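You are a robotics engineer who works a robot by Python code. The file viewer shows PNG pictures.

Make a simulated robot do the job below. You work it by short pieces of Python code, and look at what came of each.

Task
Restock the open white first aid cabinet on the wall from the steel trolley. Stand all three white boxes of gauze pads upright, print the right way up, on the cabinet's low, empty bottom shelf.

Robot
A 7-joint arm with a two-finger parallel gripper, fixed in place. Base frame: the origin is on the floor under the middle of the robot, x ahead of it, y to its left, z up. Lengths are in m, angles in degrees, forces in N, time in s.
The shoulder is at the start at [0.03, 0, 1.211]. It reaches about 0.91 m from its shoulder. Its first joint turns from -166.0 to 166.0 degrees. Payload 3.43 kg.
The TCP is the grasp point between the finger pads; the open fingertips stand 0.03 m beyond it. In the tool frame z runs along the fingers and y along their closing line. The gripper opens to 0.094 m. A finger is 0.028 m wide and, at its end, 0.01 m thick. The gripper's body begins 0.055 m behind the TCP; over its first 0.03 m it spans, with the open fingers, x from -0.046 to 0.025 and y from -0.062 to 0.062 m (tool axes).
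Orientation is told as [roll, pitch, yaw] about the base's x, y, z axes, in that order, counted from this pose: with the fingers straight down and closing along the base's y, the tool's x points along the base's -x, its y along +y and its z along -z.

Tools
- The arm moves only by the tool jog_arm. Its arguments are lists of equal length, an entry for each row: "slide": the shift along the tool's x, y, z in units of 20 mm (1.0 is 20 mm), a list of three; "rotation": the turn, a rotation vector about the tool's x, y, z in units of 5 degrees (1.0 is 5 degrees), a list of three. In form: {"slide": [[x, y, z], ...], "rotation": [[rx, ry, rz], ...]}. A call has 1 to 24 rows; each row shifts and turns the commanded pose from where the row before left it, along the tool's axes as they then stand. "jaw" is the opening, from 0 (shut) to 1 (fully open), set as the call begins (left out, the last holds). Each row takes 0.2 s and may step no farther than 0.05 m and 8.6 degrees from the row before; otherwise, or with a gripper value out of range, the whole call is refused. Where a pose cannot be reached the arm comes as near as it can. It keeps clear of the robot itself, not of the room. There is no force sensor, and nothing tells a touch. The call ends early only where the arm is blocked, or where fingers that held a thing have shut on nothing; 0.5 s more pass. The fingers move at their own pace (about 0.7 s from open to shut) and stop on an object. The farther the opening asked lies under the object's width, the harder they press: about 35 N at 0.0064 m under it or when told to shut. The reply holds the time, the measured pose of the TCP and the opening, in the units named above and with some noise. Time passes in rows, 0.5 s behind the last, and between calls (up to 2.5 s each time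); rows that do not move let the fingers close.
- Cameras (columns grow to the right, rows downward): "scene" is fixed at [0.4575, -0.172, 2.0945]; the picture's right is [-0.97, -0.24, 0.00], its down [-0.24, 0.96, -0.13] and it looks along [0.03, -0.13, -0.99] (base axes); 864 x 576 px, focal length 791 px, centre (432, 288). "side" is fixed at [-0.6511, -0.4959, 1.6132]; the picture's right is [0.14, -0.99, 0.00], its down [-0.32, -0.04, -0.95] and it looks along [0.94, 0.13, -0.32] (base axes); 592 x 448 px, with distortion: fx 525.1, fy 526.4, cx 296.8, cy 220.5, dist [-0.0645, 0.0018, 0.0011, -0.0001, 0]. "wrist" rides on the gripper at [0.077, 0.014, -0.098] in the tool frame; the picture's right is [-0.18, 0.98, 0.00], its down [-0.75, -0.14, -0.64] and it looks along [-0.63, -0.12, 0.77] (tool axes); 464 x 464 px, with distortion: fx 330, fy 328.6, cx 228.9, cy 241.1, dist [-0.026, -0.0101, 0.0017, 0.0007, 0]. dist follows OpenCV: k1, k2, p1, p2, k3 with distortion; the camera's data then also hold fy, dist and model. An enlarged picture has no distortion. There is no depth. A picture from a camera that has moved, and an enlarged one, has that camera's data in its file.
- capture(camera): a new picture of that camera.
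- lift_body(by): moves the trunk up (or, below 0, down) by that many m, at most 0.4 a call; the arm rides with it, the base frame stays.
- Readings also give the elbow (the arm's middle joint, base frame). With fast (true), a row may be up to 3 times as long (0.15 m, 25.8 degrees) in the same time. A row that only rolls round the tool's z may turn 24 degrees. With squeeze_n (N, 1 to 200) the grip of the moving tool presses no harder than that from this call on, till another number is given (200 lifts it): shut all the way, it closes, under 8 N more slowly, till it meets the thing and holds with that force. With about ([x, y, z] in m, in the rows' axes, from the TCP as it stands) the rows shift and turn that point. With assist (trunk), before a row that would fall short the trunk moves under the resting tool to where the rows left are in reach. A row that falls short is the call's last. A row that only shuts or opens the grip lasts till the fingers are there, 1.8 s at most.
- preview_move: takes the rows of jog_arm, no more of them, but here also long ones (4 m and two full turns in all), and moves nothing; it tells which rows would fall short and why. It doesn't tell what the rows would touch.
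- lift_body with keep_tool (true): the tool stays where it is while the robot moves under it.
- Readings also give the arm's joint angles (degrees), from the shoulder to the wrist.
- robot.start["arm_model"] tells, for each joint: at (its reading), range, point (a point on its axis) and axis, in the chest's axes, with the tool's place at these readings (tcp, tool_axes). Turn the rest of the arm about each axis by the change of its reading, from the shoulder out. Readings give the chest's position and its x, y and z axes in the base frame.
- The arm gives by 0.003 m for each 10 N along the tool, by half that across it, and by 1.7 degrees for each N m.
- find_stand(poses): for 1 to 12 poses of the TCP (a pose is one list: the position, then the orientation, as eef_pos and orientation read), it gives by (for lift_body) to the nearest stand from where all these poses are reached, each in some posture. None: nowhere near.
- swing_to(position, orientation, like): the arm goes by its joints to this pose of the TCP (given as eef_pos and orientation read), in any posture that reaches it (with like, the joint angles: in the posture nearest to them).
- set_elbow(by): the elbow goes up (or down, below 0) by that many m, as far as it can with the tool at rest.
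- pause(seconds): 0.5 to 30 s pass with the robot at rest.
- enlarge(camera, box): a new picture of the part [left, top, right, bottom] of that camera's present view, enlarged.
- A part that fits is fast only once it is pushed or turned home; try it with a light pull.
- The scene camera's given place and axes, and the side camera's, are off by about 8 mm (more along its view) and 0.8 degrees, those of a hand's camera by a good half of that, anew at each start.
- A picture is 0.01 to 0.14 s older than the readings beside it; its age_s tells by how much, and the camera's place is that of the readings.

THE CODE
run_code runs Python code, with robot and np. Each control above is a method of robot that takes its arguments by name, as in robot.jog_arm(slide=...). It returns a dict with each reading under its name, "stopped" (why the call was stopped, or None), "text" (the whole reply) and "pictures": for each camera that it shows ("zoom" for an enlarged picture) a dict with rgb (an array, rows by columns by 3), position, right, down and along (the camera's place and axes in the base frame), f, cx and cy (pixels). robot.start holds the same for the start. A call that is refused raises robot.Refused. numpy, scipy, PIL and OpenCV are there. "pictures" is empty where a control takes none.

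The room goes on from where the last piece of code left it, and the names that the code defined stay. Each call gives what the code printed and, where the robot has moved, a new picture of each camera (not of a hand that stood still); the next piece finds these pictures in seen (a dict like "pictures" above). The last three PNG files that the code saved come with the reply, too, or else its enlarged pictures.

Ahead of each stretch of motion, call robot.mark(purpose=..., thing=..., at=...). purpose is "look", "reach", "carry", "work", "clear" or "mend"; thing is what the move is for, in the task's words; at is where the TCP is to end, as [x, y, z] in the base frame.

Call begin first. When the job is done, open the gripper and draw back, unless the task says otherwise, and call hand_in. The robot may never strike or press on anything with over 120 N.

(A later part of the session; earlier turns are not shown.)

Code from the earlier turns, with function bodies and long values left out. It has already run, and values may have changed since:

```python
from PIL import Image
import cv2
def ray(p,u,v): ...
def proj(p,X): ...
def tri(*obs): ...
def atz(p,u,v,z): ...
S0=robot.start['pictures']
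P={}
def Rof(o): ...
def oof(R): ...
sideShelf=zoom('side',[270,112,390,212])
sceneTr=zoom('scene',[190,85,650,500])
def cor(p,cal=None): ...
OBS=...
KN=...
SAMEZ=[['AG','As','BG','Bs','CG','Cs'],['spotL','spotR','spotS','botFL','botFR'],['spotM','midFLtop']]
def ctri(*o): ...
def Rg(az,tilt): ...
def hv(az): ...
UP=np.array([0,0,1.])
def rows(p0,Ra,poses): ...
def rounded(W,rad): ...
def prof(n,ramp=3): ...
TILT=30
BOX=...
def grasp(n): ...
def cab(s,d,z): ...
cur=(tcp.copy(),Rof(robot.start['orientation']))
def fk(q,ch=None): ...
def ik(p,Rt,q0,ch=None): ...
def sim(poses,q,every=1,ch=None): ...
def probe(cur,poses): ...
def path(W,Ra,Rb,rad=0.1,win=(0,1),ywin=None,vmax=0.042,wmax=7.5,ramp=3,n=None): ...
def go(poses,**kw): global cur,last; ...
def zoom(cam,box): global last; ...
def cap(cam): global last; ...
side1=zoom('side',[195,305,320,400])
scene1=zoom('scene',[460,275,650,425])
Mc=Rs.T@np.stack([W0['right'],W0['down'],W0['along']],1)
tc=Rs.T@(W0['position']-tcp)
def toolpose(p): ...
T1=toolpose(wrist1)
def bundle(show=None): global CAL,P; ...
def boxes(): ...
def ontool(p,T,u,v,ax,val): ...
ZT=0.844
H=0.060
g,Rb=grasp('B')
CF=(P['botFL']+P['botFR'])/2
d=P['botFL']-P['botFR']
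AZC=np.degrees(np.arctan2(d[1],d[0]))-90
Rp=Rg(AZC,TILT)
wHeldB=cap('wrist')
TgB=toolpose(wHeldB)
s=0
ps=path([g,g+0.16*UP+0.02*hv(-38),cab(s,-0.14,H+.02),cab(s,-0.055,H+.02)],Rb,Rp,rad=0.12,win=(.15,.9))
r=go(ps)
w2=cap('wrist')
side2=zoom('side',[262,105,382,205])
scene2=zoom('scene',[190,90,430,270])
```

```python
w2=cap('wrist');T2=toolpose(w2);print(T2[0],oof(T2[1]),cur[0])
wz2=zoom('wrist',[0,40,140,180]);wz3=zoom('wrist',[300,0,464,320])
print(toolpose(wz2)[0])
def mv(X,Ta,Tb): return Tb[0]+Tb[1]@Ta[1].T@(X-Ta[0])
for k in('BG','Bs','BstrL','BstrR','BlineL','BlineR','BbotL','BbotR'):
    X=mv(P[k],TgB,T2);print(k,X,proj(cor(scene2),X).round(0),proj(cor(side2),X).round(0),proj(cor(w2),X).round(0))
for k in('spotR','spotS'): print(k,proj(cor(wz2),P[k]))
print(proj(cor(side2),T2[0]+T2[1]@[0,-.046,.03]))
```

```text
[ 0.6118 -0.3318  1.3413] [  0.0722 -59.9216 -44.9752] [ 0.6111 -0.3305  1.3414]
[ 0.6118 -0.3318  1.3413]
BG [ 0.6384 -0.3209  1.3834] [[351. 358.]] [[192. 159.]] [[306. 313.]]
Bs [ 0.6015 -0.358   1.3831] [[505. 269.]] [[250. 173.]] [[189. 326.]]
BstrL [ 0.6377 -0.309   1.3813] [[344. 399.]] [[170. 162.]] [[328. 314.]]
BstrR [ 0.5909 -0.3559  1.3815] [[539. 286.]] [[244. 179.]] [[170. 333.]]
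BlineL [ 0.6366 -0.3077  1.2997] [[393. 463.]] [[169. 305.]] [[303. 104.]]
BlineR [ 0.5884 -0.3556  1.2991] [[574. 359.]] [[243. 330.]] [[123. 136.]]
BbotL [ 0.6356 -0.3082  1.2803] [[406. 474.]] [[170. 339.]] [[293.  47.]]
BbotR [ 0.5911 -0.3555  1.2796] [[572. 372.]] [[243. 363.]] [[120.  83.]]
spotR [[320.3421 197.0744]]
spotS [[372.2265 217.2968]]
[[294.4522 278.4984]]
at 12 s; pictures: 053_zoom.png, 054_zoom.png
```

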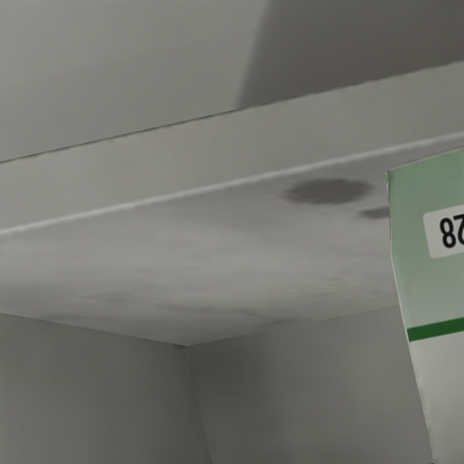

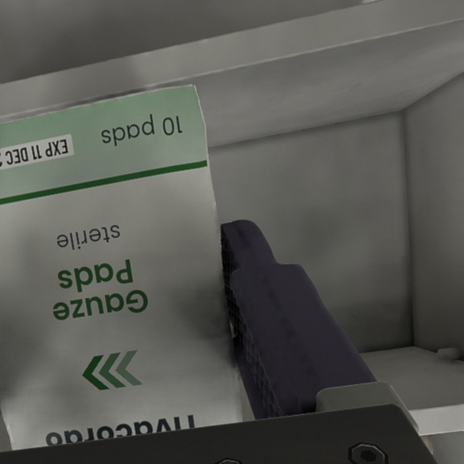

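```python
KN+=[(scene2,360,358,mv(P['BG'],TgB,T2),.0015),(scene2,514,272,mv(P['Bs'],TgB,T2),.0015),(side2,168,303,mv(P['BlineL'],TgB,T2),.0015),(side2,242,327,mv(P['BlineR'],TgB,T2),.0015),
     (side2,294,277,T2[0]+T2[1]@[0,-.046,.03],.0015),(scene2,305,368,T2[0]+T2[1]@[-.012,.042,.03],.0015),(scene2,543,231,T2[0]+T2[1]@[-.012,-.042,.03],.0015)]
OBS['spotR'].append((wz2,328,191));OBS['backL']=[(sideShelf,215,257),(wz3,403,110)];SAMEZ[1].append('backL')
bundle(['spot','bot','mid','back','Bbot']);boxes()
CF=(P['botFL']+P['botFR'])/2;d=P['botFL']-P['botFR'];AZC=np.degrees(np.arctan2(d[1],d[0]))-90;print(CF,AZC,np.linalg.norm(d))
def incab(X): X=np.array(X)-CF;return np.array([X@hv(AZC+90),X@hv(AZC),X[2]])
print('tcp',incab(T2[0]),'backL',incab(P['backL']),'mid',incab(P['midFLbot']),incab(P['midFLtop']))
def oncab(p,u,v,ax,val):
    o,d=ray(cor(p),u,v);a=incab(o);b=incab(o+d)-a;return a+b*(val-a[ax])/b[ax]
print('backR',oncab(wz2,187,346,1,incab(P['backL'])[1]))
print('front edge',oncab(wz2,5,232,1,0),oncab(wz2,460,135,1,0),oncab(wz3,460,19,1,0))
print('small box front top R',incab(ctri((scene2,545,391),(side2,174,124))[0]),ctri((scene2,545,391),(side2,174,124))[1])
for uv in[(612,283),(720,275),(790,293)]:
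    print([oncab(scene2,*uv,2,z) for z in(.17,.2,.22)],[proj(cor(side2),CF+np.array([hv(AZC+90),hv(AZC),UP]).T@oncab(scene2,*uv,2,z))[0].round(0) for z in(.17,.2,.22)])
print('rolls',oncab(scene2,145,84,2,.175),oncab(scene2,55,135,2,.175))
```

```text
cost 13.148154745419445 217 max 1.5345257988826364
scene [-0.0053 -0.0021 -0.013 ] [ 0.7034  0.1783 -0.0949]
side [-0.0004 -0.0012 -0.0056] [-0.2198  0.0506  0.3663]
wrist [ 0.0008 -0.001  -0.002 ] [-0.1105  0.1785  0.1729]
spotL [ 0.7133 -0.3751  1.2605] [0.001  0.0008 0.0009]
spotR [ 0.6106 -0.4283  1.2606] [0.0007 0.0007 0.0008]
spotS [ 0.6243 -0.4395  1.2605] [0.0009 0.0007 0.0008]
spotM [ 0.6265 -0.4504  1.4097] [0.001  0.0008 0.0009]
botFL [ 0.7696 -0.2512  1.2605] [0.0012 0.0009 0.0009]
botFR [ 0.5335 -0.4876  1.2605] [0.0009 0.0007 0.0008]
midFLtop [ 0.7751 -0.2576  1.4094] [0.0012 0.0009 0.0009]
midFLbot [ 0.7755 -0.2576  1.3975] [0.0013 0.0009 0.0011]
BbotL [ 0.4137 -0.3063  0.8448] [0.0017 0.0008 0.0013]
BbotR [ 0.3757 -0.3588  0.8439] [0.0013 0.0009 0.0012]
backL [ 0.8497 -0.3314  1.2603] [0.003  0.0009 0.0009]
A (array([ 0.6472, -0.2498,  0.9455]), np.float64(3.2945582647244294))
B (array([ 0.4037, -0.3393,  0.9455]), np.float64(-37.4752912665534))
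C (array([ 0.3595, -0.4394,  0.9455]), np.float64(-149.198562273093))
[ 0.6515 -0.3694  1.2605] -44.966717857434354 0.3341329386957158
tcp [-0.0015 -0.0547  0.0808] backL [ 0.1669  0.1133 -0.0002] mid [0.1667 0.0087 0.137 ] [0.1665 0.0084 0.1489]
backR [-0.1655  0.1133 -0.0003]
front edge [-0.1245  0.     -0.0003] [-0.0404  0.     -0.0003] [ 0.127   0.     -0.0004]
small box front top R [-0.0166 -0.0875  0.1515] [0.0005, 0.0005]
[array([-0.0468, -0.0759,  0.17  ]), array([-0.0444, -0.0847,  0.2   ]), array([-0.0428, -0.0905,  0.22  ])] [array([225.,  94.]), array([209.,  36.]), array([198.,  -3.])]
[array([-0.0735, -0.0893,  0.17  ]), array([-0.07  , -0.0975,  0.2   ]), array([-0.0676, -0.1029,  0.22  ])] [array([237., 102.]), array([220.,  43.]), array([209.,   3.])]
[array([-0.0875, -0.1036,  0.17  ]), array([-0.0833, -0.1111,  0.2   ]), array([-0.0805, -0.1162,  0.22  ])] [array([232., 109.]), array([215.,  48.]), array([203.,   7.])]
rolls [0.0358 0.0382 0.175 ] [0.0641 0.038  0.175 ]
at 12 s; pictures: none, as the robot has not moved
```

```python
Rp=Rg(AZC,TILT);DP=0.028
def insert(s,h,Rt=None):
    Rt=Rp if Rt is None else Rt
    a=incab(cur[0]);out=[]
    for f_,z in[(.10,None),(.32,None),(.58,None),(.80,.014),(.94,.0095),(1,.005),(1,.0018),(1,0)]:
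        zz=a[2]+(h+.014-a[2])*f_/.8 if z is None else h+z
        out.append((cab(a[0]+(s-a[0])*min(1,f_/.32),a[1]+(DP-a[1])*f_,zz),Rt))
    return out
ps=insert(0,0.0598)
robot.mark(purpose='carry',thing='first box of gauze pads',at=ps[-1][0].tolist())
r=go(ps)
w3=cap('wrist');print(incab(toolpose(w3)[0]))
side3=zoom('side',[272,115,382,205])
```

```text
time_s: 13.7
eef_pos: [0.6706, -0.3888, 1.3228]
orientation: [0.1, -60.4, -45.2]
grip_width: 0.0742
joint angles: [47.3, 40.4, 36.2, 69.9, 100.6, -34.2, -111.4]
elbow: [0.2214, -0.1718, 1.4703]
joints allow a turn about the tool's z of: [320.0, -60.0]
trunk travel left (down, up): [-0.22, 0.37]
chest position: [0.0006, 0.0002, 1.2105]
chest axes: [[1.0, -0.0001, 0.0002], [0.0001, 1.0, 0.0], [-0.0002, 0.0, 1.0]]
err [-0.0007  0.0004  0.0025] [ 0.1  -0.4   0.12] stopped None
[0.0003 0.0284 0.0639]
at 14 s; pictures: scene, wrist, side, 057_zoom.png
```

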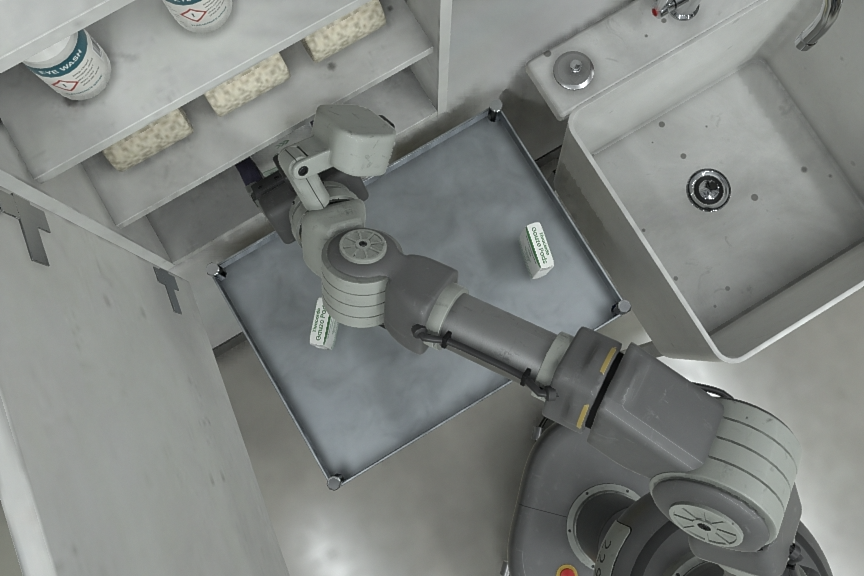

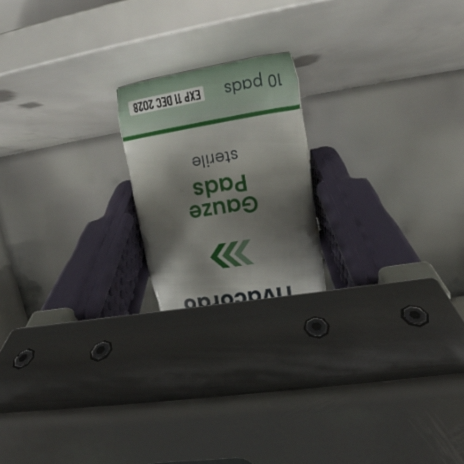

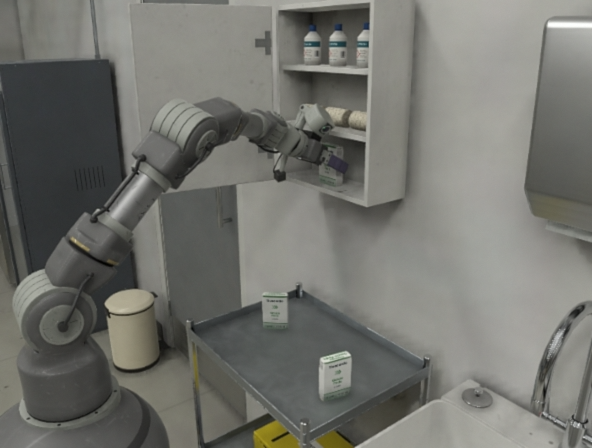

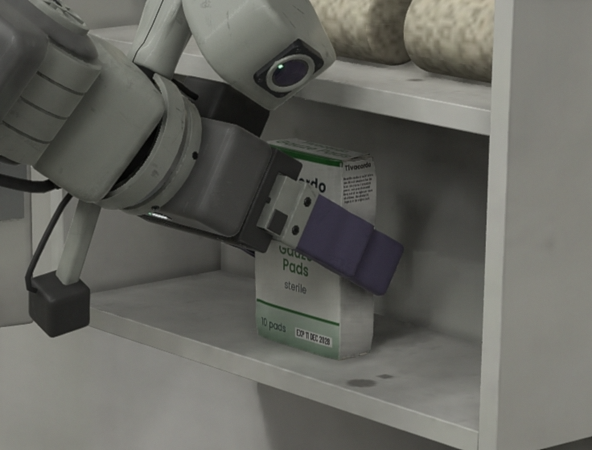

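```python
w3=cap('wrist');T3=toolpose(w3);print(incab(T3[0]),oof(T3[1]),incab(toolpose(seen['wrist'])[0]))
for k in('BbotL','BbotR'): print(incab(mv(P[k],TgB,T3)))
print('edge',oncab(w3,3,73,1,0),oncab(w3,320,2,1,0))
scene3=zoom('scene',[270,85,414,181]);side4=zoom('side',[285,95,355,150])
a=np.hstack([wHeldB['rgb'][30:130,100:330],w3['rgb'][30:130,100:330]])
Image.fromarray(a).resize((1380,300),Image.LANCZOS).save('cmp.png')
Image.fromarray(scene3['rgb']).save('s3.png');Image.fromarray(side4['rgb']).save('s4.png')
```

```text
[0.0003 0.0284 0.0639] [  0.1931 -60.3174 -45.2972] [0.0003 0.0284 0.0639]
[0.0337 0.0292 0.0029]
[-0.0311  0.0309  0.002 ]
edge [-0.0547 -0.      0.0021] [0.0379 0.     0.0029]
at 14 s; pictures: cmp.png, s3.png, s4.png
```

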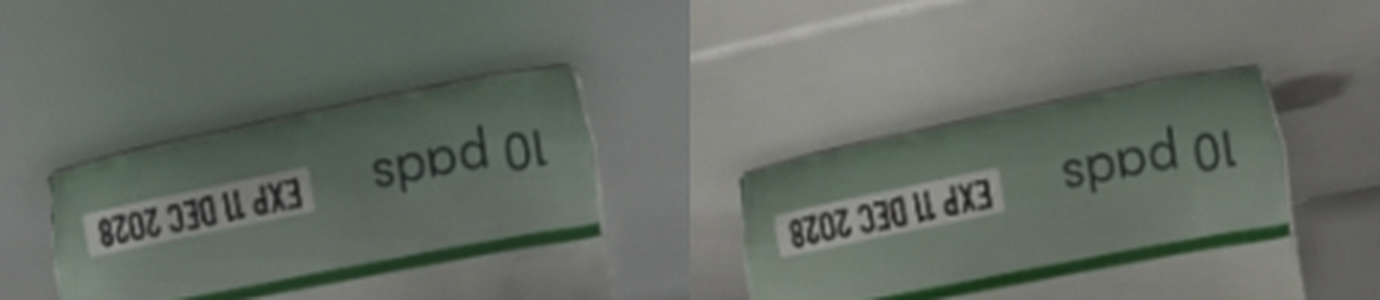

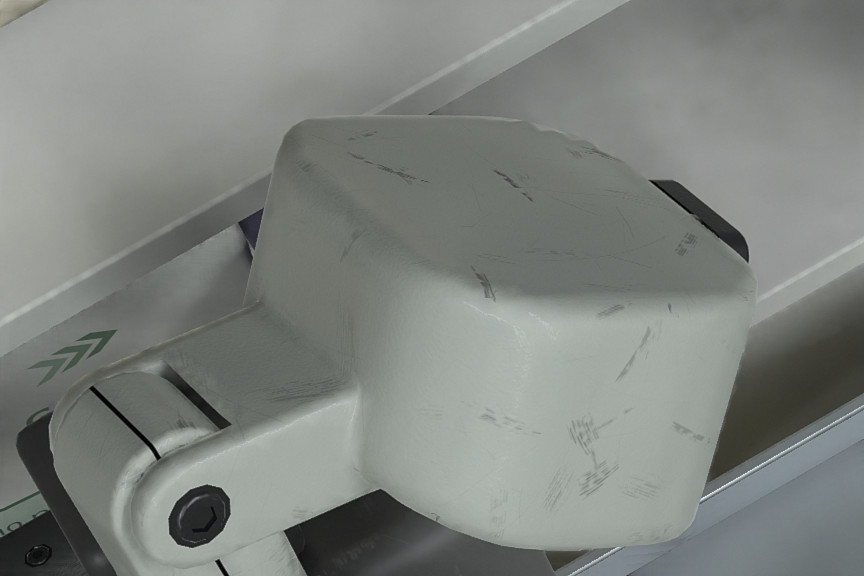

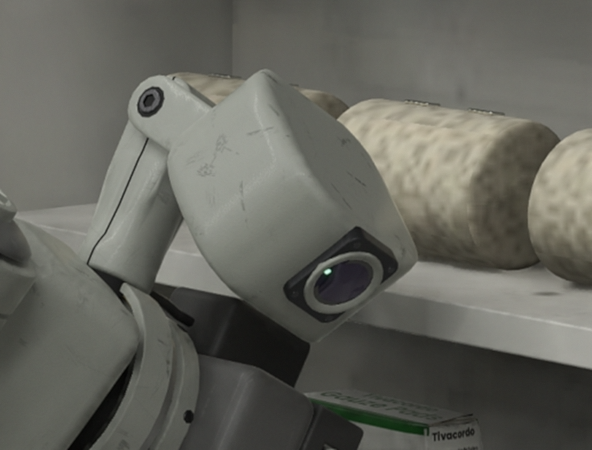

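```python
X,e=ctri((scene3,293,124),(side4,417,260));print('housing corner',incab(X),e)
robot.mark(purpose='clear',thing='first box of gauze pads',at=cab(0,-0.08,0.07).tolist())
r=go([cur],jaw=1.0)
side5=zoom('side',[272,115,382,205])
for n in 'AC':
    g,Rb=grasp(n);pre=g-0.07*Rb[:,2]+0.005*UP;print(n,g,pre,incab(pre))
    ps=path([cur[0],cab(0,-0.13,0.075),pre+0.10*UP-0.01*Rb[:,2],pre],cur[1],Rb,rad=[0.075,0.1],win=(.22,.92));print(len(ps))
    print(robot.preview_move(**rows(*cur,ps[:23]+[(g,Rb)]))['text'])
    sim(ps,np.array(r['joint angles']),2)
    probe(cur,ps[1::2][:-1]+ps[-1:])
```

```text
housing corner [-0.0464  0.0104  0.1583] [0.0019, 0.0019]
time_s: 14.5
eef_pos: [0.6719, -0.3889, 1.3196]
orientation: [0.6, -60.0, -45.7]
grip_width: 0.0941
joint angles: [47.4, 40.5, 36.3, 70.1, 100.8, -34.2, -111.3]
elbow: [0.2206, -0.1761, 1.4685]
joints allow a turn about the tool's z of: [320.0, -60.0]
trunk travel left (down, up): [-0.22, 0.37]
chest position: [0.0009, 0.0001, 1.2104]
chest axes: [[1.0, 0.0001, -0.0001], [-0.0001, 1.0, 0.0001], [0.0001, -0.0001, 1.0]]
err [ 0.0006  0.0003 -0.0007] [ 0.04 -0.    0.37] stopped None
A [ 0.6342 -0.2506  0.904 ] [ 0.5737 -0.2541  0.944 ] [ 0.0266 -0.1367 -0.3165]
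16
every row is in reach
1 [ 0.666 -0.384  1.321] [  48.   39.   36.   72.  100.  -34. -110.] 0.0 elb [ 0.22 -0.17  1.47] wr [ 0.54 -0.26  1.42] 0.611
3 [ 0.627 -0.345  1.326] [  49.   30.   35.   86.   97.  -32. -100.] 0.0 elb [ 0.18 -0.14  1.51] wr [ 0.5  -0.22  1.43] 0.564
5 [ 0.574 -0.29   1.316] [ 51.  19.  35. 103.  89. -27. -86.] 0.0 elb [ 0.14 -0.1   1.55] wr [ 0.44 -0.17  1.42] 0.493
7 [ 0.561 -0.27   1.243] [ 61.  23.  44. 115.  54. -25. -59.] 0.0 elb [ 0.13 -0.14  1.53] wr [ 0.41 -0.17  1.35] 0.442
9 [ 0.563 -0.264  1.165] [ 72.  39.  55. 119.  26. -28. -53.] 0.0 elb [ 0.13 -0.23  1.48] wr [ 0.4  -0.2   1.27] 0.422
11 [ 0.565 -0.258  1.086] [ 77.  56.  57. 117.   7. -26. -57.] 0.0 elb [ 0.13 -0.3   1.4 ] wr [ 0.39 -0.23  1.19] 0.429
13 [ 0.569 -0.255  1.007] [ 78.  71.  56. 111.  -7. -20. -62.] 0.0 elb [ 0.13 -0.34  1.31] wr [ 0.39 -0.26  1.11] 0.457
15 [ 0.573 -0.254  0.952] [ 78.  80.  55. 107. -13. -20. -64.] 0.0 elb [ 0.14 -0.35  1.26] wr [ 0.4  -0.26  1.05] 0.478
16 [ 0.574 -0.254  0.944] [ 77.  81.  54. 106. -13. -20. -65.] 0.0 elb [ 0.14 -0.35  1.25] wr [ 0.4  -0.26  1.05] 0.481
  path: every row is in reach
  roll 1 55.0 every row is in reach
  roll -1 55.0 would fall short: row 13, 14 (row 13: joint 2, 7 at its end (1 is at the shoulder); short by 0.002 m and 8.0 degrees; another posture of the arm reach
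C [ 0.3707 -0.4328  0.904 ] [ 0.4228 -0.4017  0.944 ] [-0.1845 -0.139  -0.3165]
28
every row is in reach
1 [ 0.668 -0.386  1.321] [  48.   40.   36.   71.  101.  -34. -111.] 0.0 elb [ 0.22 -0.17  1.47] wr [ 0.54 -0.26  1.42] 0.613
3 [ 0.646 -0.364  1.324] [  48.   34.   36.   79.   99.  -33. -105.] 0.0 elb [ 0.2  -0.16  1.49] wr [ 0.52 -0.24  1.43] 0.587
5 [ 0.614 -0.332  1.328] [ 49.  27.  35.  90.  96. -31. -98.] 0.0 elb [ 0.17 -0.13  1.52] wr [ 0.49 -0.21  1.43] 0.55
7 [ 0.58  -0.304  1.325] [ 50.  20.  35. 100.  93. -30. -90.] 0.0 elb [ 0.14 -0.11  1.54] wr [ 0.45 -0.18  1.43] 0.51
9 [ 0.546 -0.296  1.299] [ 48.  18.  34. 107.  87. -37. -76.] 0.0 elb [ 0.14 -0.09  1.55] wr [ 0.44 -0.15  1.4 ] 0.478
11 [ 0.526 -0.309  1.261] [ 45.  22.  32. 109.  85. -47. -66.] 0.0 elb [ 0.16 -0.11  1.54] wr [ 0.45 -0.15  1.36] 0.47
13 [ 0.509 -0.325  1.223] [ 42.  28.  29. 107.  87. -59. -58.] 0.0 elb [ 0.19 -0.12  1.52] wr [ 0.47 -0.15  1.33] 0.479
15 [ 0.491 -0.341  1.184] [ 39.  35.  26. 102.  92. -69. -52.] 0.0 elb [ 0.23 -0.14  1.49] wr [ 0.5  -0.16  1.29] 0.5
17 [ 0.474 -0.357  1.146] [ 37.  43.  24.  95.  98. -78. -47.] 0.0 elb [ 0.26 -0.15  1.45] wr [ 0.52 -0.19  1.25] 0.529
19 [ 0.457 -0.372  1.107] [ 37.  51.  22.  86. 104. -85. -42.] 0.0 elb [ 0.28 -0.17  1.41] wr [ 0.55 -0.22  1.21] 0.562
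21 [ 0.444 -0.384  1.066] [ 37.  59.  20.  77. 110. -91. -39.] 0.0 elb [ 0.3  -0.19  1.37] wr [ 0.56 -0.25  1.17] 0.594
23 [ 0.433 -0.394  1.024] [ 38.  67.  19.  68. 114. -95. -36.] 0.0 elb [ 0.31 -0.2   1.32] wr [ 0.58 -0.29  1.13] 0.623
25 [ 0.426 -0.399  0.98 ] [ 38.  74.  18.  61. 116. -96. -34.] 0.0 elb [ 0.32 -0.21  1.28] wr [ 0.58 -0.31  1.08] 0.642
27 [ 0.423 -0.402  0.948] [ 38.  78.  18.  58. 116. -95. -33.] 0.0 elb [ 0.32 -0.22  1.25] wr [ 0.58 -0.31  1.05] 0.648
28 [ 0.423 -0.402  0.944] [ 38.  78.  18.  58. 116. -95. -33.] 0.0 elb [ 0.32 -0.22  1.25] wr [ 0.58 -0.31  1.05] 0.649
  path: every row is in reach
  roll 1 55.0 would fall short: row 19, 20 (row 19: joint 5, 7 at its end (1 is at the shoulder); short by 0.002 m and 49.0 degrees; another posture of the arm reac
  roll -1 55.0 would fall short: row 17, 18, 19, 20 (row 17: joint 7 at its end (1 is at the shoulder); short by 0.0 m and 22.0 degrees; another posture of the arm r
at 15 s; pictures: scene, wrist, side, 063_zoom.png
```

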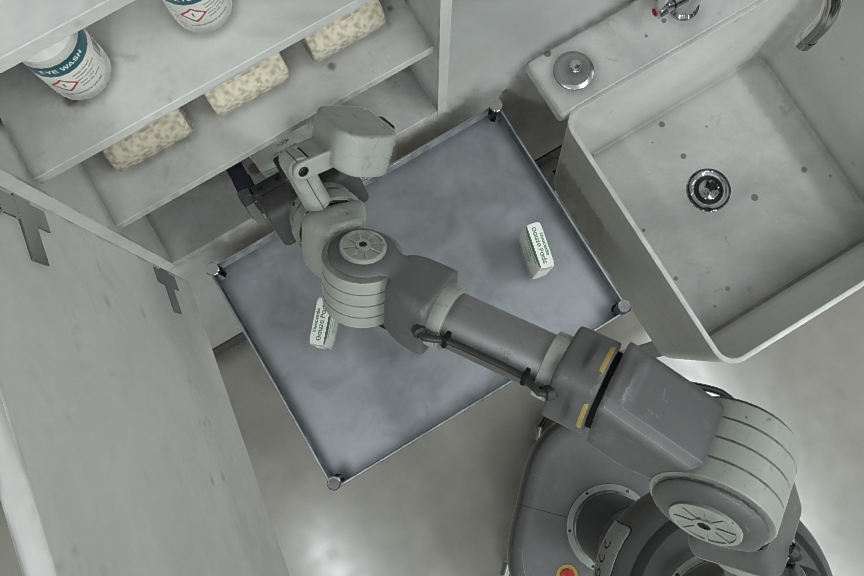

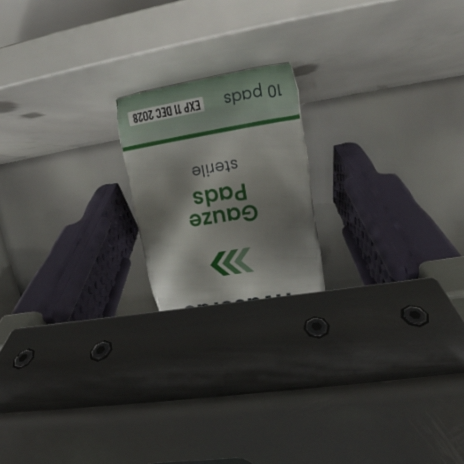

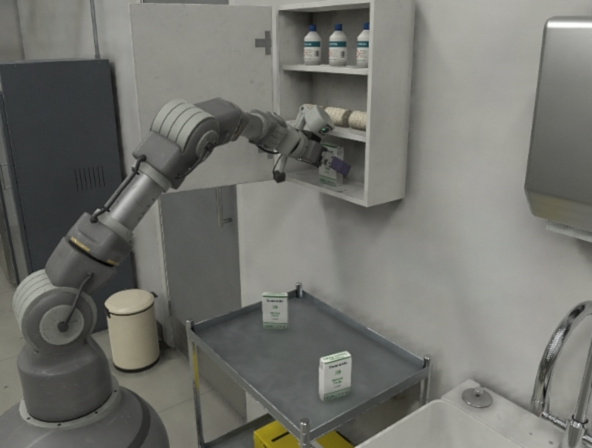

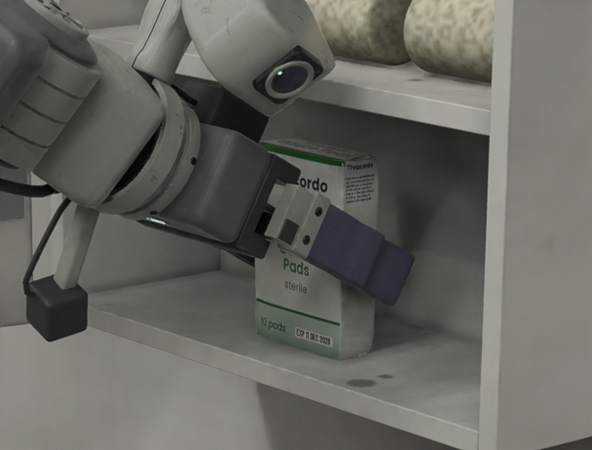

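```python
for uv in[(293,124),(420,116),(520,122),(600,148),(670,181)]:
    print(uv,[oncab(scene3,*uv,2,z) for z in(.14,.16,.18)])
TILT=27;OFF=0.014;DP=0.026;H=0.061;Rp=Rg(AZC,TILT)
out=cab(0,-0.055,0.072)
robot.mark(purpose='clear',thing='first box of gauze pads',at=out.tolist())
r=go(path([cur[0],out],cur[1],cur[1],n=4,ramp=2))
g,Rb=grasp('A');pre=g-0.065*Rb[:,2]+0.008*UP
ps=path([cur[0],cab(0.005,-0.12,0.03),pre+0.06*UP-0.012*Rb[:,2],pre],cur[1],Rb,rad=[0.07,0.06],win=(.08,.92))
t=robot.preview_move(**rows(*cur,ps+[(g,Rb)]))['text'];print(len(ps),t);assert t.startswith('every')
robot.mark(purpose='reach',thing='second box of gauze pads',at=g.tolist())
r=go(ps)
```

```text
(293, 124) [array([-0.0466,  0.0162,  0.14  ]), array([-0.0451,  0.008 ,  0.16  ]), array([-0.0436, -0.0002,  0.18  ])]
(420, 116) [array([-0.0642,  0.0072,  0.14  ]), array([-0.0622, -0.0008,  0.16  ]), array([-0.0602, -0.0087,  0.18  ])]
(520, 122) [array([-0.0771, -0.0017,  0.14  ]), array([-0.0747, -0.0094,  0.16  ]), array([-0.0723, -0.0171,  0.18  ])]
(600, 148) [array([-0.0856, -0.0117,  0.14  ]), array([-0.083 , -0.0192,  0.16  ]), array([-0.0804, -0.0266,  0.18  ])]
(670, 181) [array([-0.0923, -0.022 ,  0.14  ]), array([-0.0895, -0.0291,  0.16  ]), array([-0.0866, -0.0362,  0.18  ])]
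time_s: 15.9
eef_pos: [0.613, -0.3301, 1.3335]
orientation: [0.0, -60.1, -45.0]
grip_width: 0.0941
joint angles: [49.6, 26.1, 35.3, 90.1, 97.3, -31.5, -98.2]
elbow: [0.1698, -0.1275, 1.522]
joints allow a turn about the tool's z of: [310.0, -70.0]
trunk travel left (down, up): [-0.22, 0.37]
chest position: [0.0011, 0.0001, 1.2104]
chest axes: [[1.0, 0.0, -0.0002], [0.0, 1.0, 0.0001], [0.0002, -0.0001, 1.0]]
err [0.0004 0.0005 0.001 ] [ 0.03 -0.1   0.02] stopped None
13 every row is in reach
time_s: 19.0
eef_pos: [0.5765, -0.2544, 0.9441]
orientation: [-0.4, -63.1, 3.7]
grip_width: 0.0941
joint angles: [75.8, 79.4, 50.8, 106.1, -27.7, -23.5, -49.1]
elbow: [0.1482, -0.3453, 1.2551]
joints allow a turn about the tool's z of: [330.0, -260.0]
trunk travel left (down, up): [-0.22, 0.37]
chest position: [0.0011, 0.0, 1.2108]
chest axes: [[1.0, 0.0, -0.0002], [0.0, 1.0, 0.0002], [0.0002, -0.0002, 1.0]]
err [ 0.0011 -0.0004  0.0016] [ 0.04 -0.1  -0.18] stopped None
at 19 s; pictures: scene, wrist, side
```

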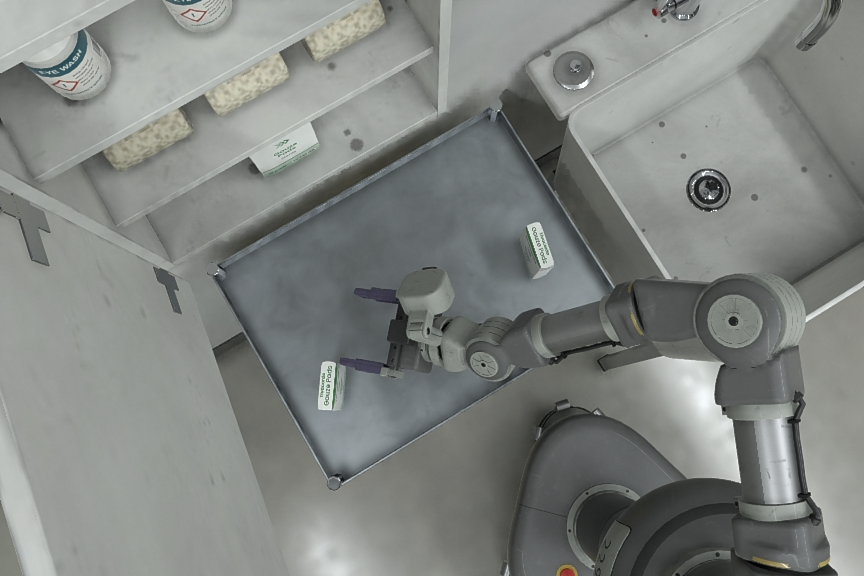

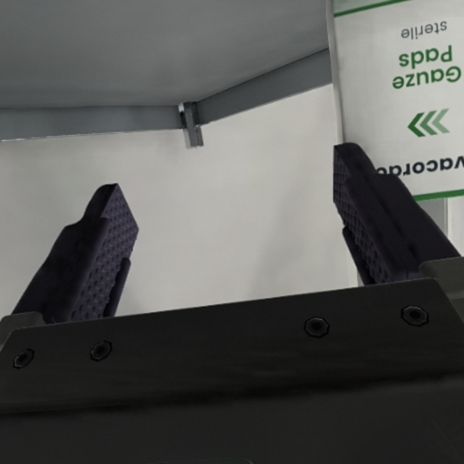

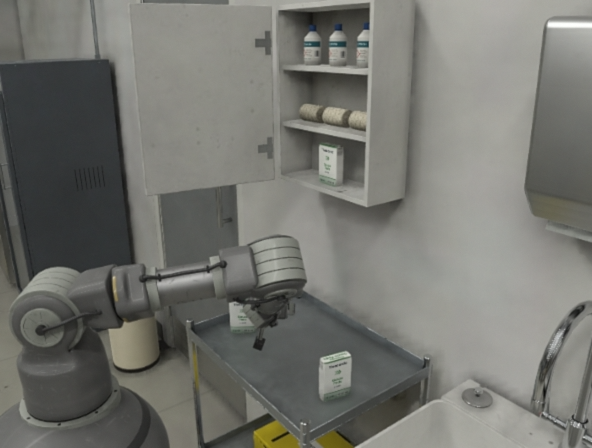

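```python
sceneA2=zoom('scene',[275,330,419,426])
sideA2=zoom('side',[200,280,299,355])
sceneC2=zoom('scene',[440,200,590,350])
w4=cap('wrist');T4=toolpose(w4);print(T4[0],oof(T4[1]))
```

```text
[ 0.5767 -0.2534  0.9424] [ -0.4284 -62.8816   3.7823]
at 19 s; pictures: 077_zoom.png, 078_zoom.png, 079_zoom.png
```

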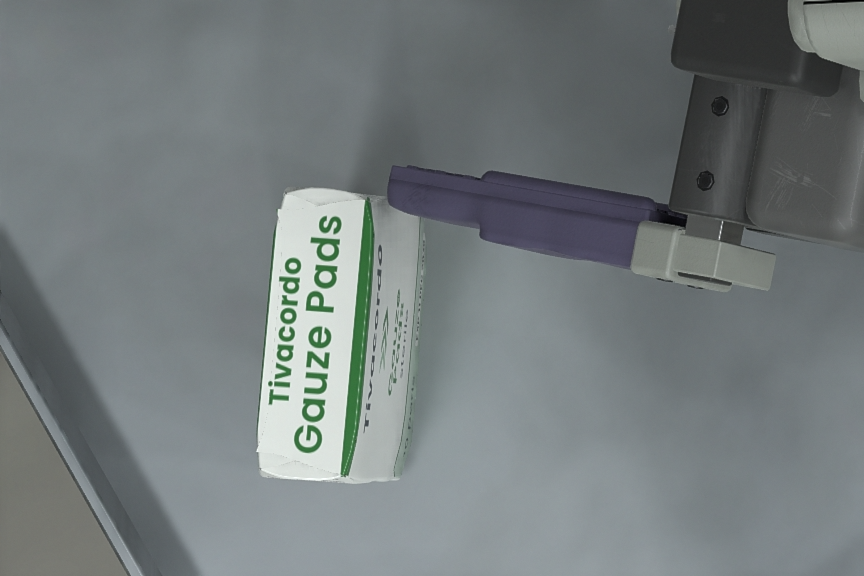

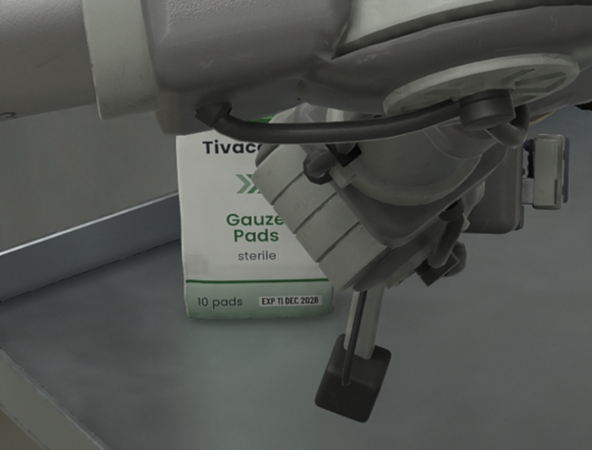

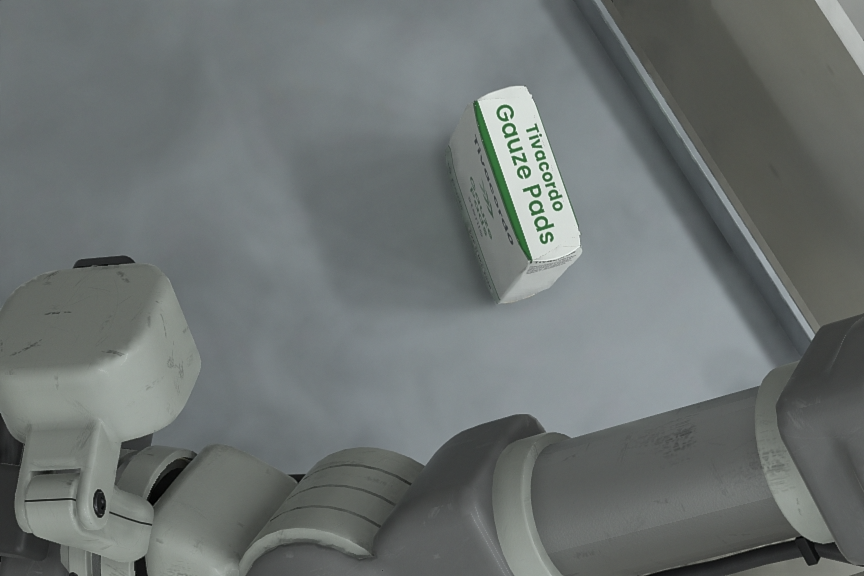

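```python
zt=np.mean([P[k][2] for k in SAMEZ[0]])
def boxfrom(p,G,s_):
    a=atz(cor(p),*G,zt);b=atz(cor(p),*s_,zt);d=b-a;az=(np.degrees(np.arctan2(d[1],d[0]))+270)%360-180
    return (a+b)/2+LOC[0]*hv(az)+LOC[1]*hv(az+90),az,np.linalg.norm(d)
LOC=np.mean([[(BOX[n][0]-(P[n+'G']+P[n+'s'])/2)@hv(BOX[n][1]+k) for k in(0,90)] for n in 'ABC'],0);print(LOC)
c,az,L=boxfrom(sceneA2,(308,438),(330,224));print(c,az,L)
print(np.mean([atz(cor(sceneA2),u,v,zt-.002) for u,v in[(285,190),(370,198),(342,477),(259,470)]],0))
BOX['A']=(c,az);g,Rb=grasp('A');print(g)
def inbox(X,n): X=X-BOX[n][0]*[1,1,0]-ZT*UP;return np.array([X@hv(BOX[n][1]),X@hv(BOX[n][1]+90),X[2]])
for x in(-.014,.014): print(inbox(cur[0]+cur[1]@[x,.052,.03],'A'))
print('chev',inbox(ctri((w4,408,127),(sceneA2,387,308))[0],'A'),inbox(P['Bchev'],'B'))
print('rim',[inbox(atz(cor(sceneTr),u,v,.868),'A') for u,v in[(330,540),(400,500),(480,450),(300,530),(220,390)]])
print(incab(g))
```

```text
[0.0014 0.0007]
[ 0.6136 -0.1612  0.9475] 9.209420220797796 0.05171055632295523
[ 0.6136 -0.1613  0.9455]
[ 0.5998 -0.1635  0.905 ]
[-0.0143 -0.0371  0.0974]
[-0.0269 -0.0358  0.0724]
chev [-0.0135 -0.0077  0.0697] [-0.0127 -0.0083  0.0696]
rim [array([-0.033 ,  0.1303,  0.024 ]), array([-0.106 ,  0.0807,  0.024 ]), array([-0.1899,  0.0186,  0.024 ]), array([0.0011, 0.1223, 0.024 ]), array([ 0.1066, -0.0233,  0.024 ])]
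[ 0.1091 -0.1822 -0.3555]
at 19 s; pictures: none, as the robot has not moved
```

```python
def cambox(a,b,l0,l1,off=np.zeros(3)): return np.array([tc+off+Mc@[i*a,j*b,-l] for l in(l0,l1) for i,j in((1,1),(1,-1),(-1,-1),(-1,1))])
CB=cambox(.0145,.0145,0.002,0.032)
ims=[]
for p,T,bx in((sideA2,cur,(280,300,430,450)),(side1,T1,(40,300,190,450)),(side3,T3,(0,230,150,380))):
    im=cv2.resize(np.ascontiguousarray(p['rgb'][bx[1]:bx[3],bx[0]:bx[2]]),None,fx=3,fy=3,interpolation=cv2.INTER_CUBIC)
    uv=(proj(cor(p),T[0]+CB@T[1].T)-bx[:2])*3
    for i in range(4):
        for a,b in((i,(i+1)%4),(4+i,4+(i+1)%4),(i,i+4)): cv2.line(im,tuple(uv[a].astype(int).tolist()),tuple(uv[b].astype(int).tolist()),(255,0,0),1)
    ims.append(im)
Image.fromarray(np.hstack(ims)).save('cb.png')
for t in(27,30): print(t,CB@Rg(0,t).T)
```

```text
27 [[-0.1265  0.0262 -0.0071]
 [-0.1198  0.0302 -0.035 ]
 [-0.1222  0.0017 -0.0397]
 [-0.129  -0.0024 -0.0118]
 [-0.1556  0.0297 -0.0136]
 [-0.1489  0.0338 -0.0415]
 [-0.1513  0.0053 -0.0462]
 [-0.158   0.0012 -0.0183]]
30 [[-0.1267  0.0262 -0.0005]
 [-0.1215  0.0302 -0.0287]
 [-0.1242  0.0017 -0.0333]
 [-0.1294 -0.0024 -0.0051]
 [-0.1561  0.0297 -0.0054]
 [-0.1508  0.0338 -0.0336]
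 [-0.1535  0.0053 -0.0383]
 [-0.1588  0.0012 -0.01  ]]
at 19 s; pictures: cb.png
```

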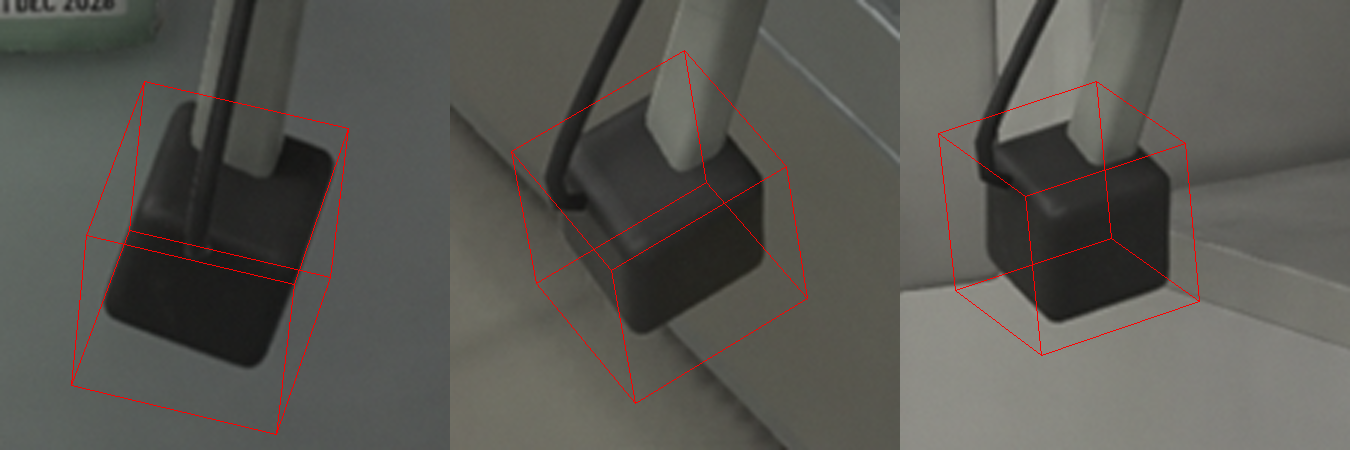

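```python
H=0.072;g,Rb=grasp('A')
def frombox(a,l,z,n): return BOX[n][0]*[1,1,0]+a*hv(BOX[n][1])+l*hv(BOX[n][1]+90)+(ZT+z)*UP
a0=inbox(cur[0],'A');print(a0)
pre=frombox(-0.07,0,0.100,'A')
ps=path([cur[0],frombox(-0.072,a0[1]+0.004,0.100,'A'),pre],cur[1],Rb,rad=0.025,win=(.15,.95),n=6,ramp=2.5)
for p_,R_ in ps: print(inbox(p_+R_@[-.014,.052,.03],'A'))
robot.mark(purpose='mend',thing='second box of gauze pads',at=pre.tolist())
r=go(ps)
sceneA3=zoom('scene',[275,330,419,426])
```

```text
[-0.0526 -0.0854  0.0985]
[-0.02   -0.0353  0.0978]
[-0.0311 -0.0236  0.0986]
[-0.035   0.0026  0.0989]
[-0.0365  0.0292  0.0989]
[-0.037   0.0459  0.0989]
[-0.0369  0.052   0.0989]
time_s: 20.7
eef_pos: [0.5445, -0.1709, 0.9442]
orientation: [0.1, -63.1, 9.1]
grip_width: 0.0941
joint angles: [74.3, 78.0, 49.3, 117.8, -26.4, -30.7, -53.2]
elbow: [0.1544, -0.3425, 1.263]
joints allow a turn about the tool's z of: [320.0, -260.0]
trunk travel left (down, up): [-0.22, 0.37]
chest position: [0.0001, -0.0013, 1.2117]
chest axes: [[1.0, 0.0, -0.0002], [0.0, 1.0, 0.0001], [0.0002, -0.0001, 1.0]]
err [0.     0.0015 0.0002] [-0.   -0.1   0.05] stopped None
at 21 s; pictures: scene, wrist, side, 082_zoom.png
```

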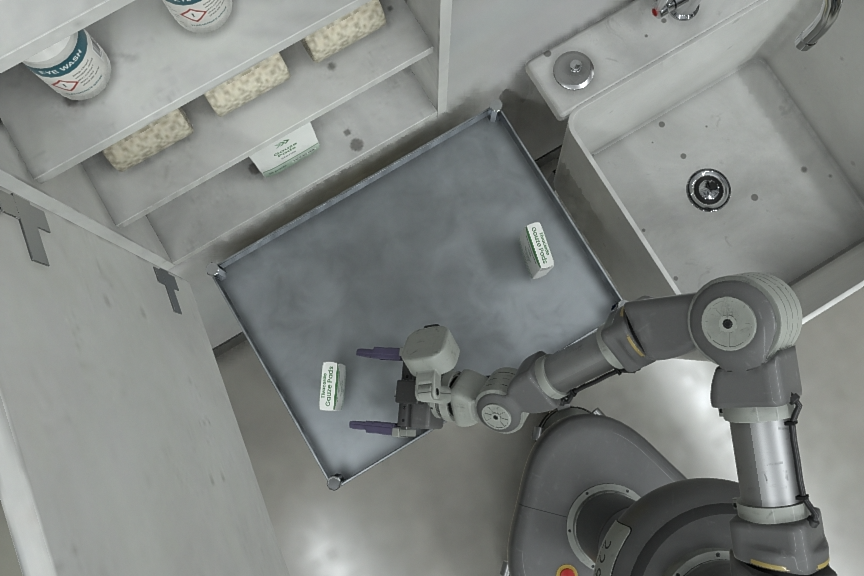

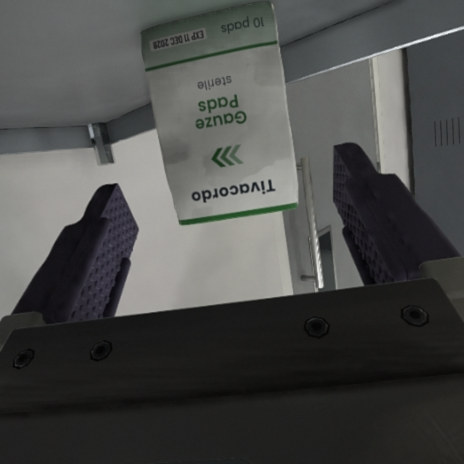

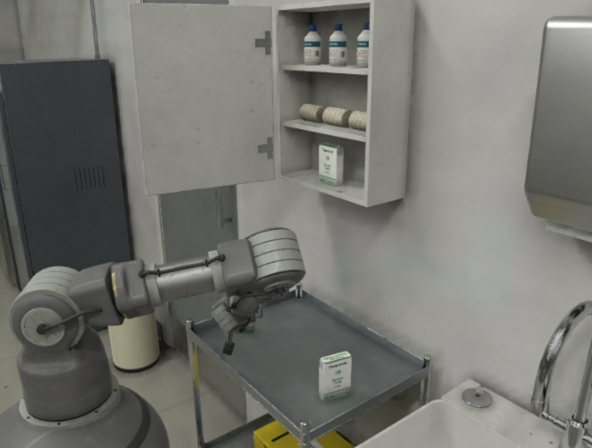

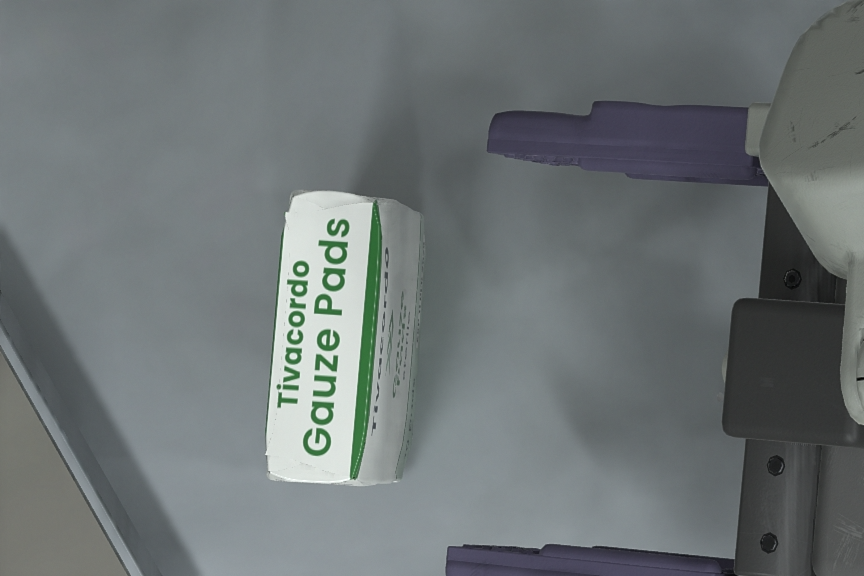

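```python
c,az,L=boxfrom(sceneA3,(317,441),(338,227));print(c,az,L);BOX['A']=(c,az);g,Rb=grasp('A')
w5=cap('wrist')
def onbox(p,u,v,n,a=-.0115):
    o,d=ray(cor(p),u,v);x=inbox(o,n);b=inbox(o+d,n)-x;return x+b*(a-x[0])/b[0]
print(onbox(w5,297,206,'A'),onbox(w5,180,222,'A'),inbox(P['BstrL'],'B'),inbox(P['BstrR'],'B'))
robot.mark(purpose='reach',thing='second box of gauze pads',at=g.tolist())
r=go(path([cur[0],g],cur[1],Rb,n=5,ramp=2.5,win=(0,.6)))
wOpenA=cap('wrist')
r=go([cur],jaw=0.0,squeeze_n=14)
wHeldA=cap('wrist');TgA=toolpose(wHeldA)
sceneG=zoom('scene',[275,330,419,426])
SL=0.1005
ps=path([g,g+0.14*UP-0.01*hv(9),cab(SL,-0.14,H+.02),cab(SL,-0.055,H+.02)],Rb,Rp,rad=[0.12,0.085],win=(.12,.85));print(len(ps))
print(robot.preview_move(**rows(*cur,ps+[(cab(SL,DP,H),Rp)]))['text'])
sim(ps,np.array(r['joint angles']),2)
for p_,R_ in ps[6:]: print(incab(p_),incab(p_+R_@[0,.055,.03]),incab(p_+R_@[0.09,.03,-.13]))
print('door',incab(atz(cor(S0['side']),146,194,1.25)),incab(atz(cor(S0['side']),274,179,1.25)))
```

```text
[ 0.6114 -0.161   0.9475] 9.461807747059709 0.05168267324925139
[-0.0115  0.0343  0.1015] [-0.0115 -0.0309  0.1003] [-0.0103  0.0333  0.1015] [-0.0104 -0.0329  0.1017]
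time_s: 22.2
eef_pos: [0.5995, -0.1625, 0.9173]
orientation: [0.3, -63.1, 9.1]
grip_width: 0.0941
joint angles: [66.2, 82.6, 49.0, 106.7, -25.6, -28.7, -51.9]
elbow: [0.2024, -0.3214, 1.2351]
joints allow a turn about the tool's z of: [310.0, -260.0]
trunk travel left (down, up): [-0.22, 0.37]
chest position: [0.0001, -0.0014, 1.2117]
chest axes: [[1.0, 0.0, -0.0003], [0.0, 1.0, 0.0002], [0.0003, -0.0002, 1.0]]
err [0.0019 0.0008 0.0013] [ 0.02 -0.1   0.16] stopped None
time_s: 23.8
eef_pos: [0.599, -0.1628, 0.9171]
orientation: [0.3, -63.1, 9.0]
grip_width: 0.0747
joint angles: [66.3, 82.6, 48.9, 106.8, -25.6, -28.7, -51.8]
elbow: [0.2011, -0.3233, 1.2368]
joints allow a turn about the tool's z of: [310.0, -260.0]
trunk travel left (down, up): [-0.22, 0.37]
chest position: [0.0, -0.0014, 1.2117]
chest axes: [[1.0, -0.0001, -0.0001], [0.0001, 1.0, 0.0002], [0.0001, -0.0002, 1.0]]
err [0.0014 0.0005 0.0011] [ 0.11 -0.1   0.21] stopped None
16
every row is in reach
1 [ 0.597 -0.163  0.924] [ 67.  81.  49. 108. -25. -28. -52.] 0.0 elb [ 0.2  -0.32  1.24] wr [ 0.42 -0.19  1.02] 0.474
3 [ 0.594 -0.164  0.976] [ 68.  74.  51. 112. -21. -27. -50.] 0.0 elb [ 0.19 -0.32  1.29] wr [ 0.41 -0.19  1.07] 0.453
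5 [ 0.593 -0.168  1.052] [ 65.  59.  52. 119.  -5. -33. -48.] 0.0 elb [ 0.19 -0.28  1.38] wr [ 0.41 -0.17  1.14] 0.422
7 [ 0.597 -0.174  1.127] [ 60.  45.  52. 121.  17. -37. -46.] 0.0 elb [ 0.19 -0.22  1.45] wr [ 0.42 -0.14  1.22] 0.412
9 [ 0.605 -0.182  1.202] [ 53.  32.  49. 117.  44. -38. -52.] 0.0 elb [ 0.18 -0.16  1.5 ] wr [ 0.44 -0.1   1.29] 0.432
11 [ 0.614 -0.191  1.276] [ 48.  27.  48. 107.  72. -43. -69.] 0.0 elb [ 0.17 -0.12  1.52] wr [ 0.47 -0.08  1.37] 0.476
13 [ 0.643 -0.219  1.338] [ 46.  29.  49.  92.  85. -49. -86.] 0.0 elb [ 0.19 -0.12  1.52] wr [ 0.51 -0.09  1.43] 0.539
15 [ 0.678 -0.254  1.352] [ 44.  35.  49.  80.  87. -49. -95.] 0.0 elb [ 0.21 -0.14  1.49] wr [ 0.55 -0.13  1.45] 0.584
16 [ 0.684 -0.259  1.352] [ 44.  36.  49.  79.  88. -49. -96.] 0.0 elb [ 0.22 -0.14  1.49] wr [ 0.55 -0.13  1.45] 0.59
[ 0.1001 -0.1768 -0.1334] [ 0.1608 -0.1842 -0.147 ] [ 0.0403 -0.3247 -0.1545]
[ 0.1    -0.1715 -0.0959] [ 0.1611 -0.1714 -0.1096] [ 0.0587 -0.3256 -0.1171]
[ 0.1001 -0.1653 -0.0587] [ 0.1607 -0.1578 -0.0723] [ 0.0778 -0.3233 -0.0798]
[ 0.1002 -0.159  -0.0214] [ 0.1596 -0.1447 -0.035 ] [ 0.096  -0.3185 -0.0426]
[ 0.1003 -0.1526  0.0159] [ 0.158  -0.1324  0.0022] [ 0.112  -0.3117 -0.0053]
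[ 0.1004 -0.1392  0.051 ] [ 0.1563 -0.1144  0.0374] [ 0.1247 -0.2968  0.0298]
[ 0.1005 -0.113   0.0778] [ 0.1555 -0.0863  0.0642] [ 0.1305 -0.2697  0.0566]
[ 0.1005 -0.0826  0.0894] [ 0.1555 -0.0558  0.0758] [ 0.1305 -0.2392  0.0683]
[ 0.1005 -0.0626  0.0918] [ 0.1555 -0.0358  0.0782] [ 0.1305 -0.2192  0.0706]
[ 0.1005 -0.055   0.092 ] [ 0.1555 -0.0283  0.0784] [ 0.1305 -0.2117  0.0708]
door [ 0.2499 -0.3663 -0.0105] [ 0.1704 -0.0214 -0.0105]
at 24 s; pictures: scene, wrist, side, 089_zoom.png
```

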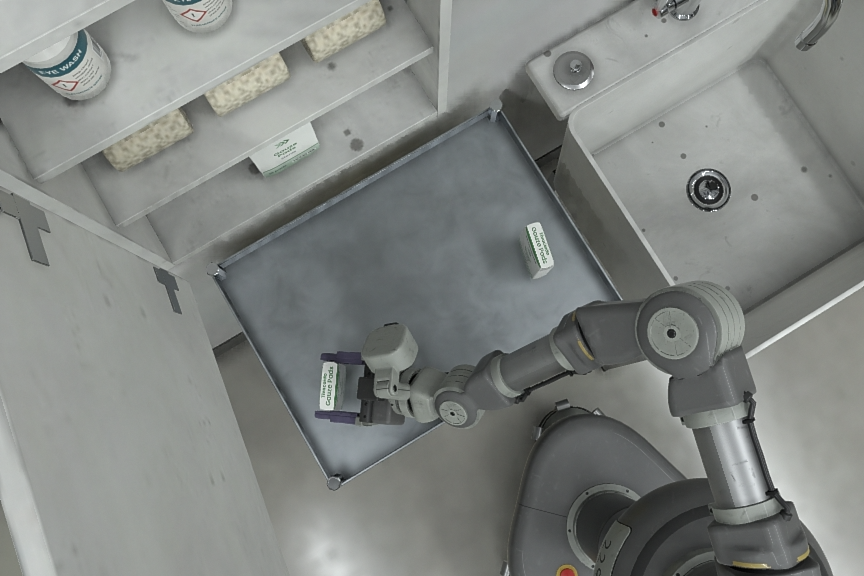

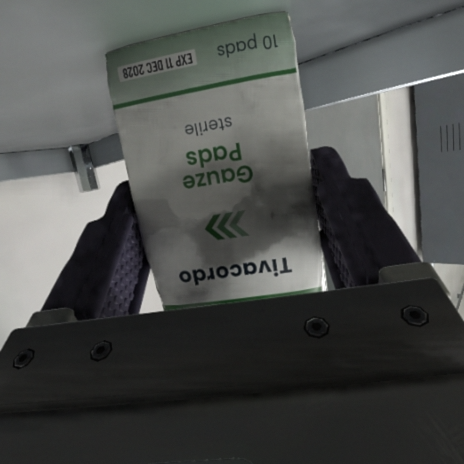

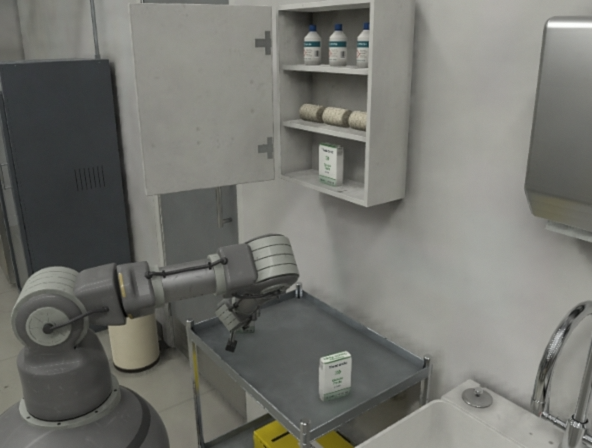

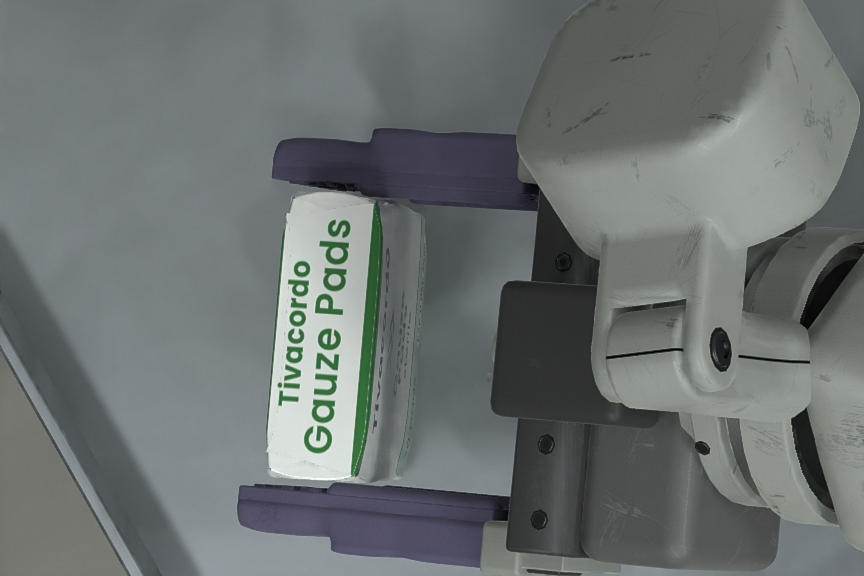

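```python
sceneH=zoom('scene',[110,225,254,321]);sideH=zoom('side',[240,120,339,195]);sceneBx=zoom('scene',[215,100,359,196])
```

```text
at 24 s; pictures: 092_zoom.png, 093_zoom.png, 094_zoom.png
```

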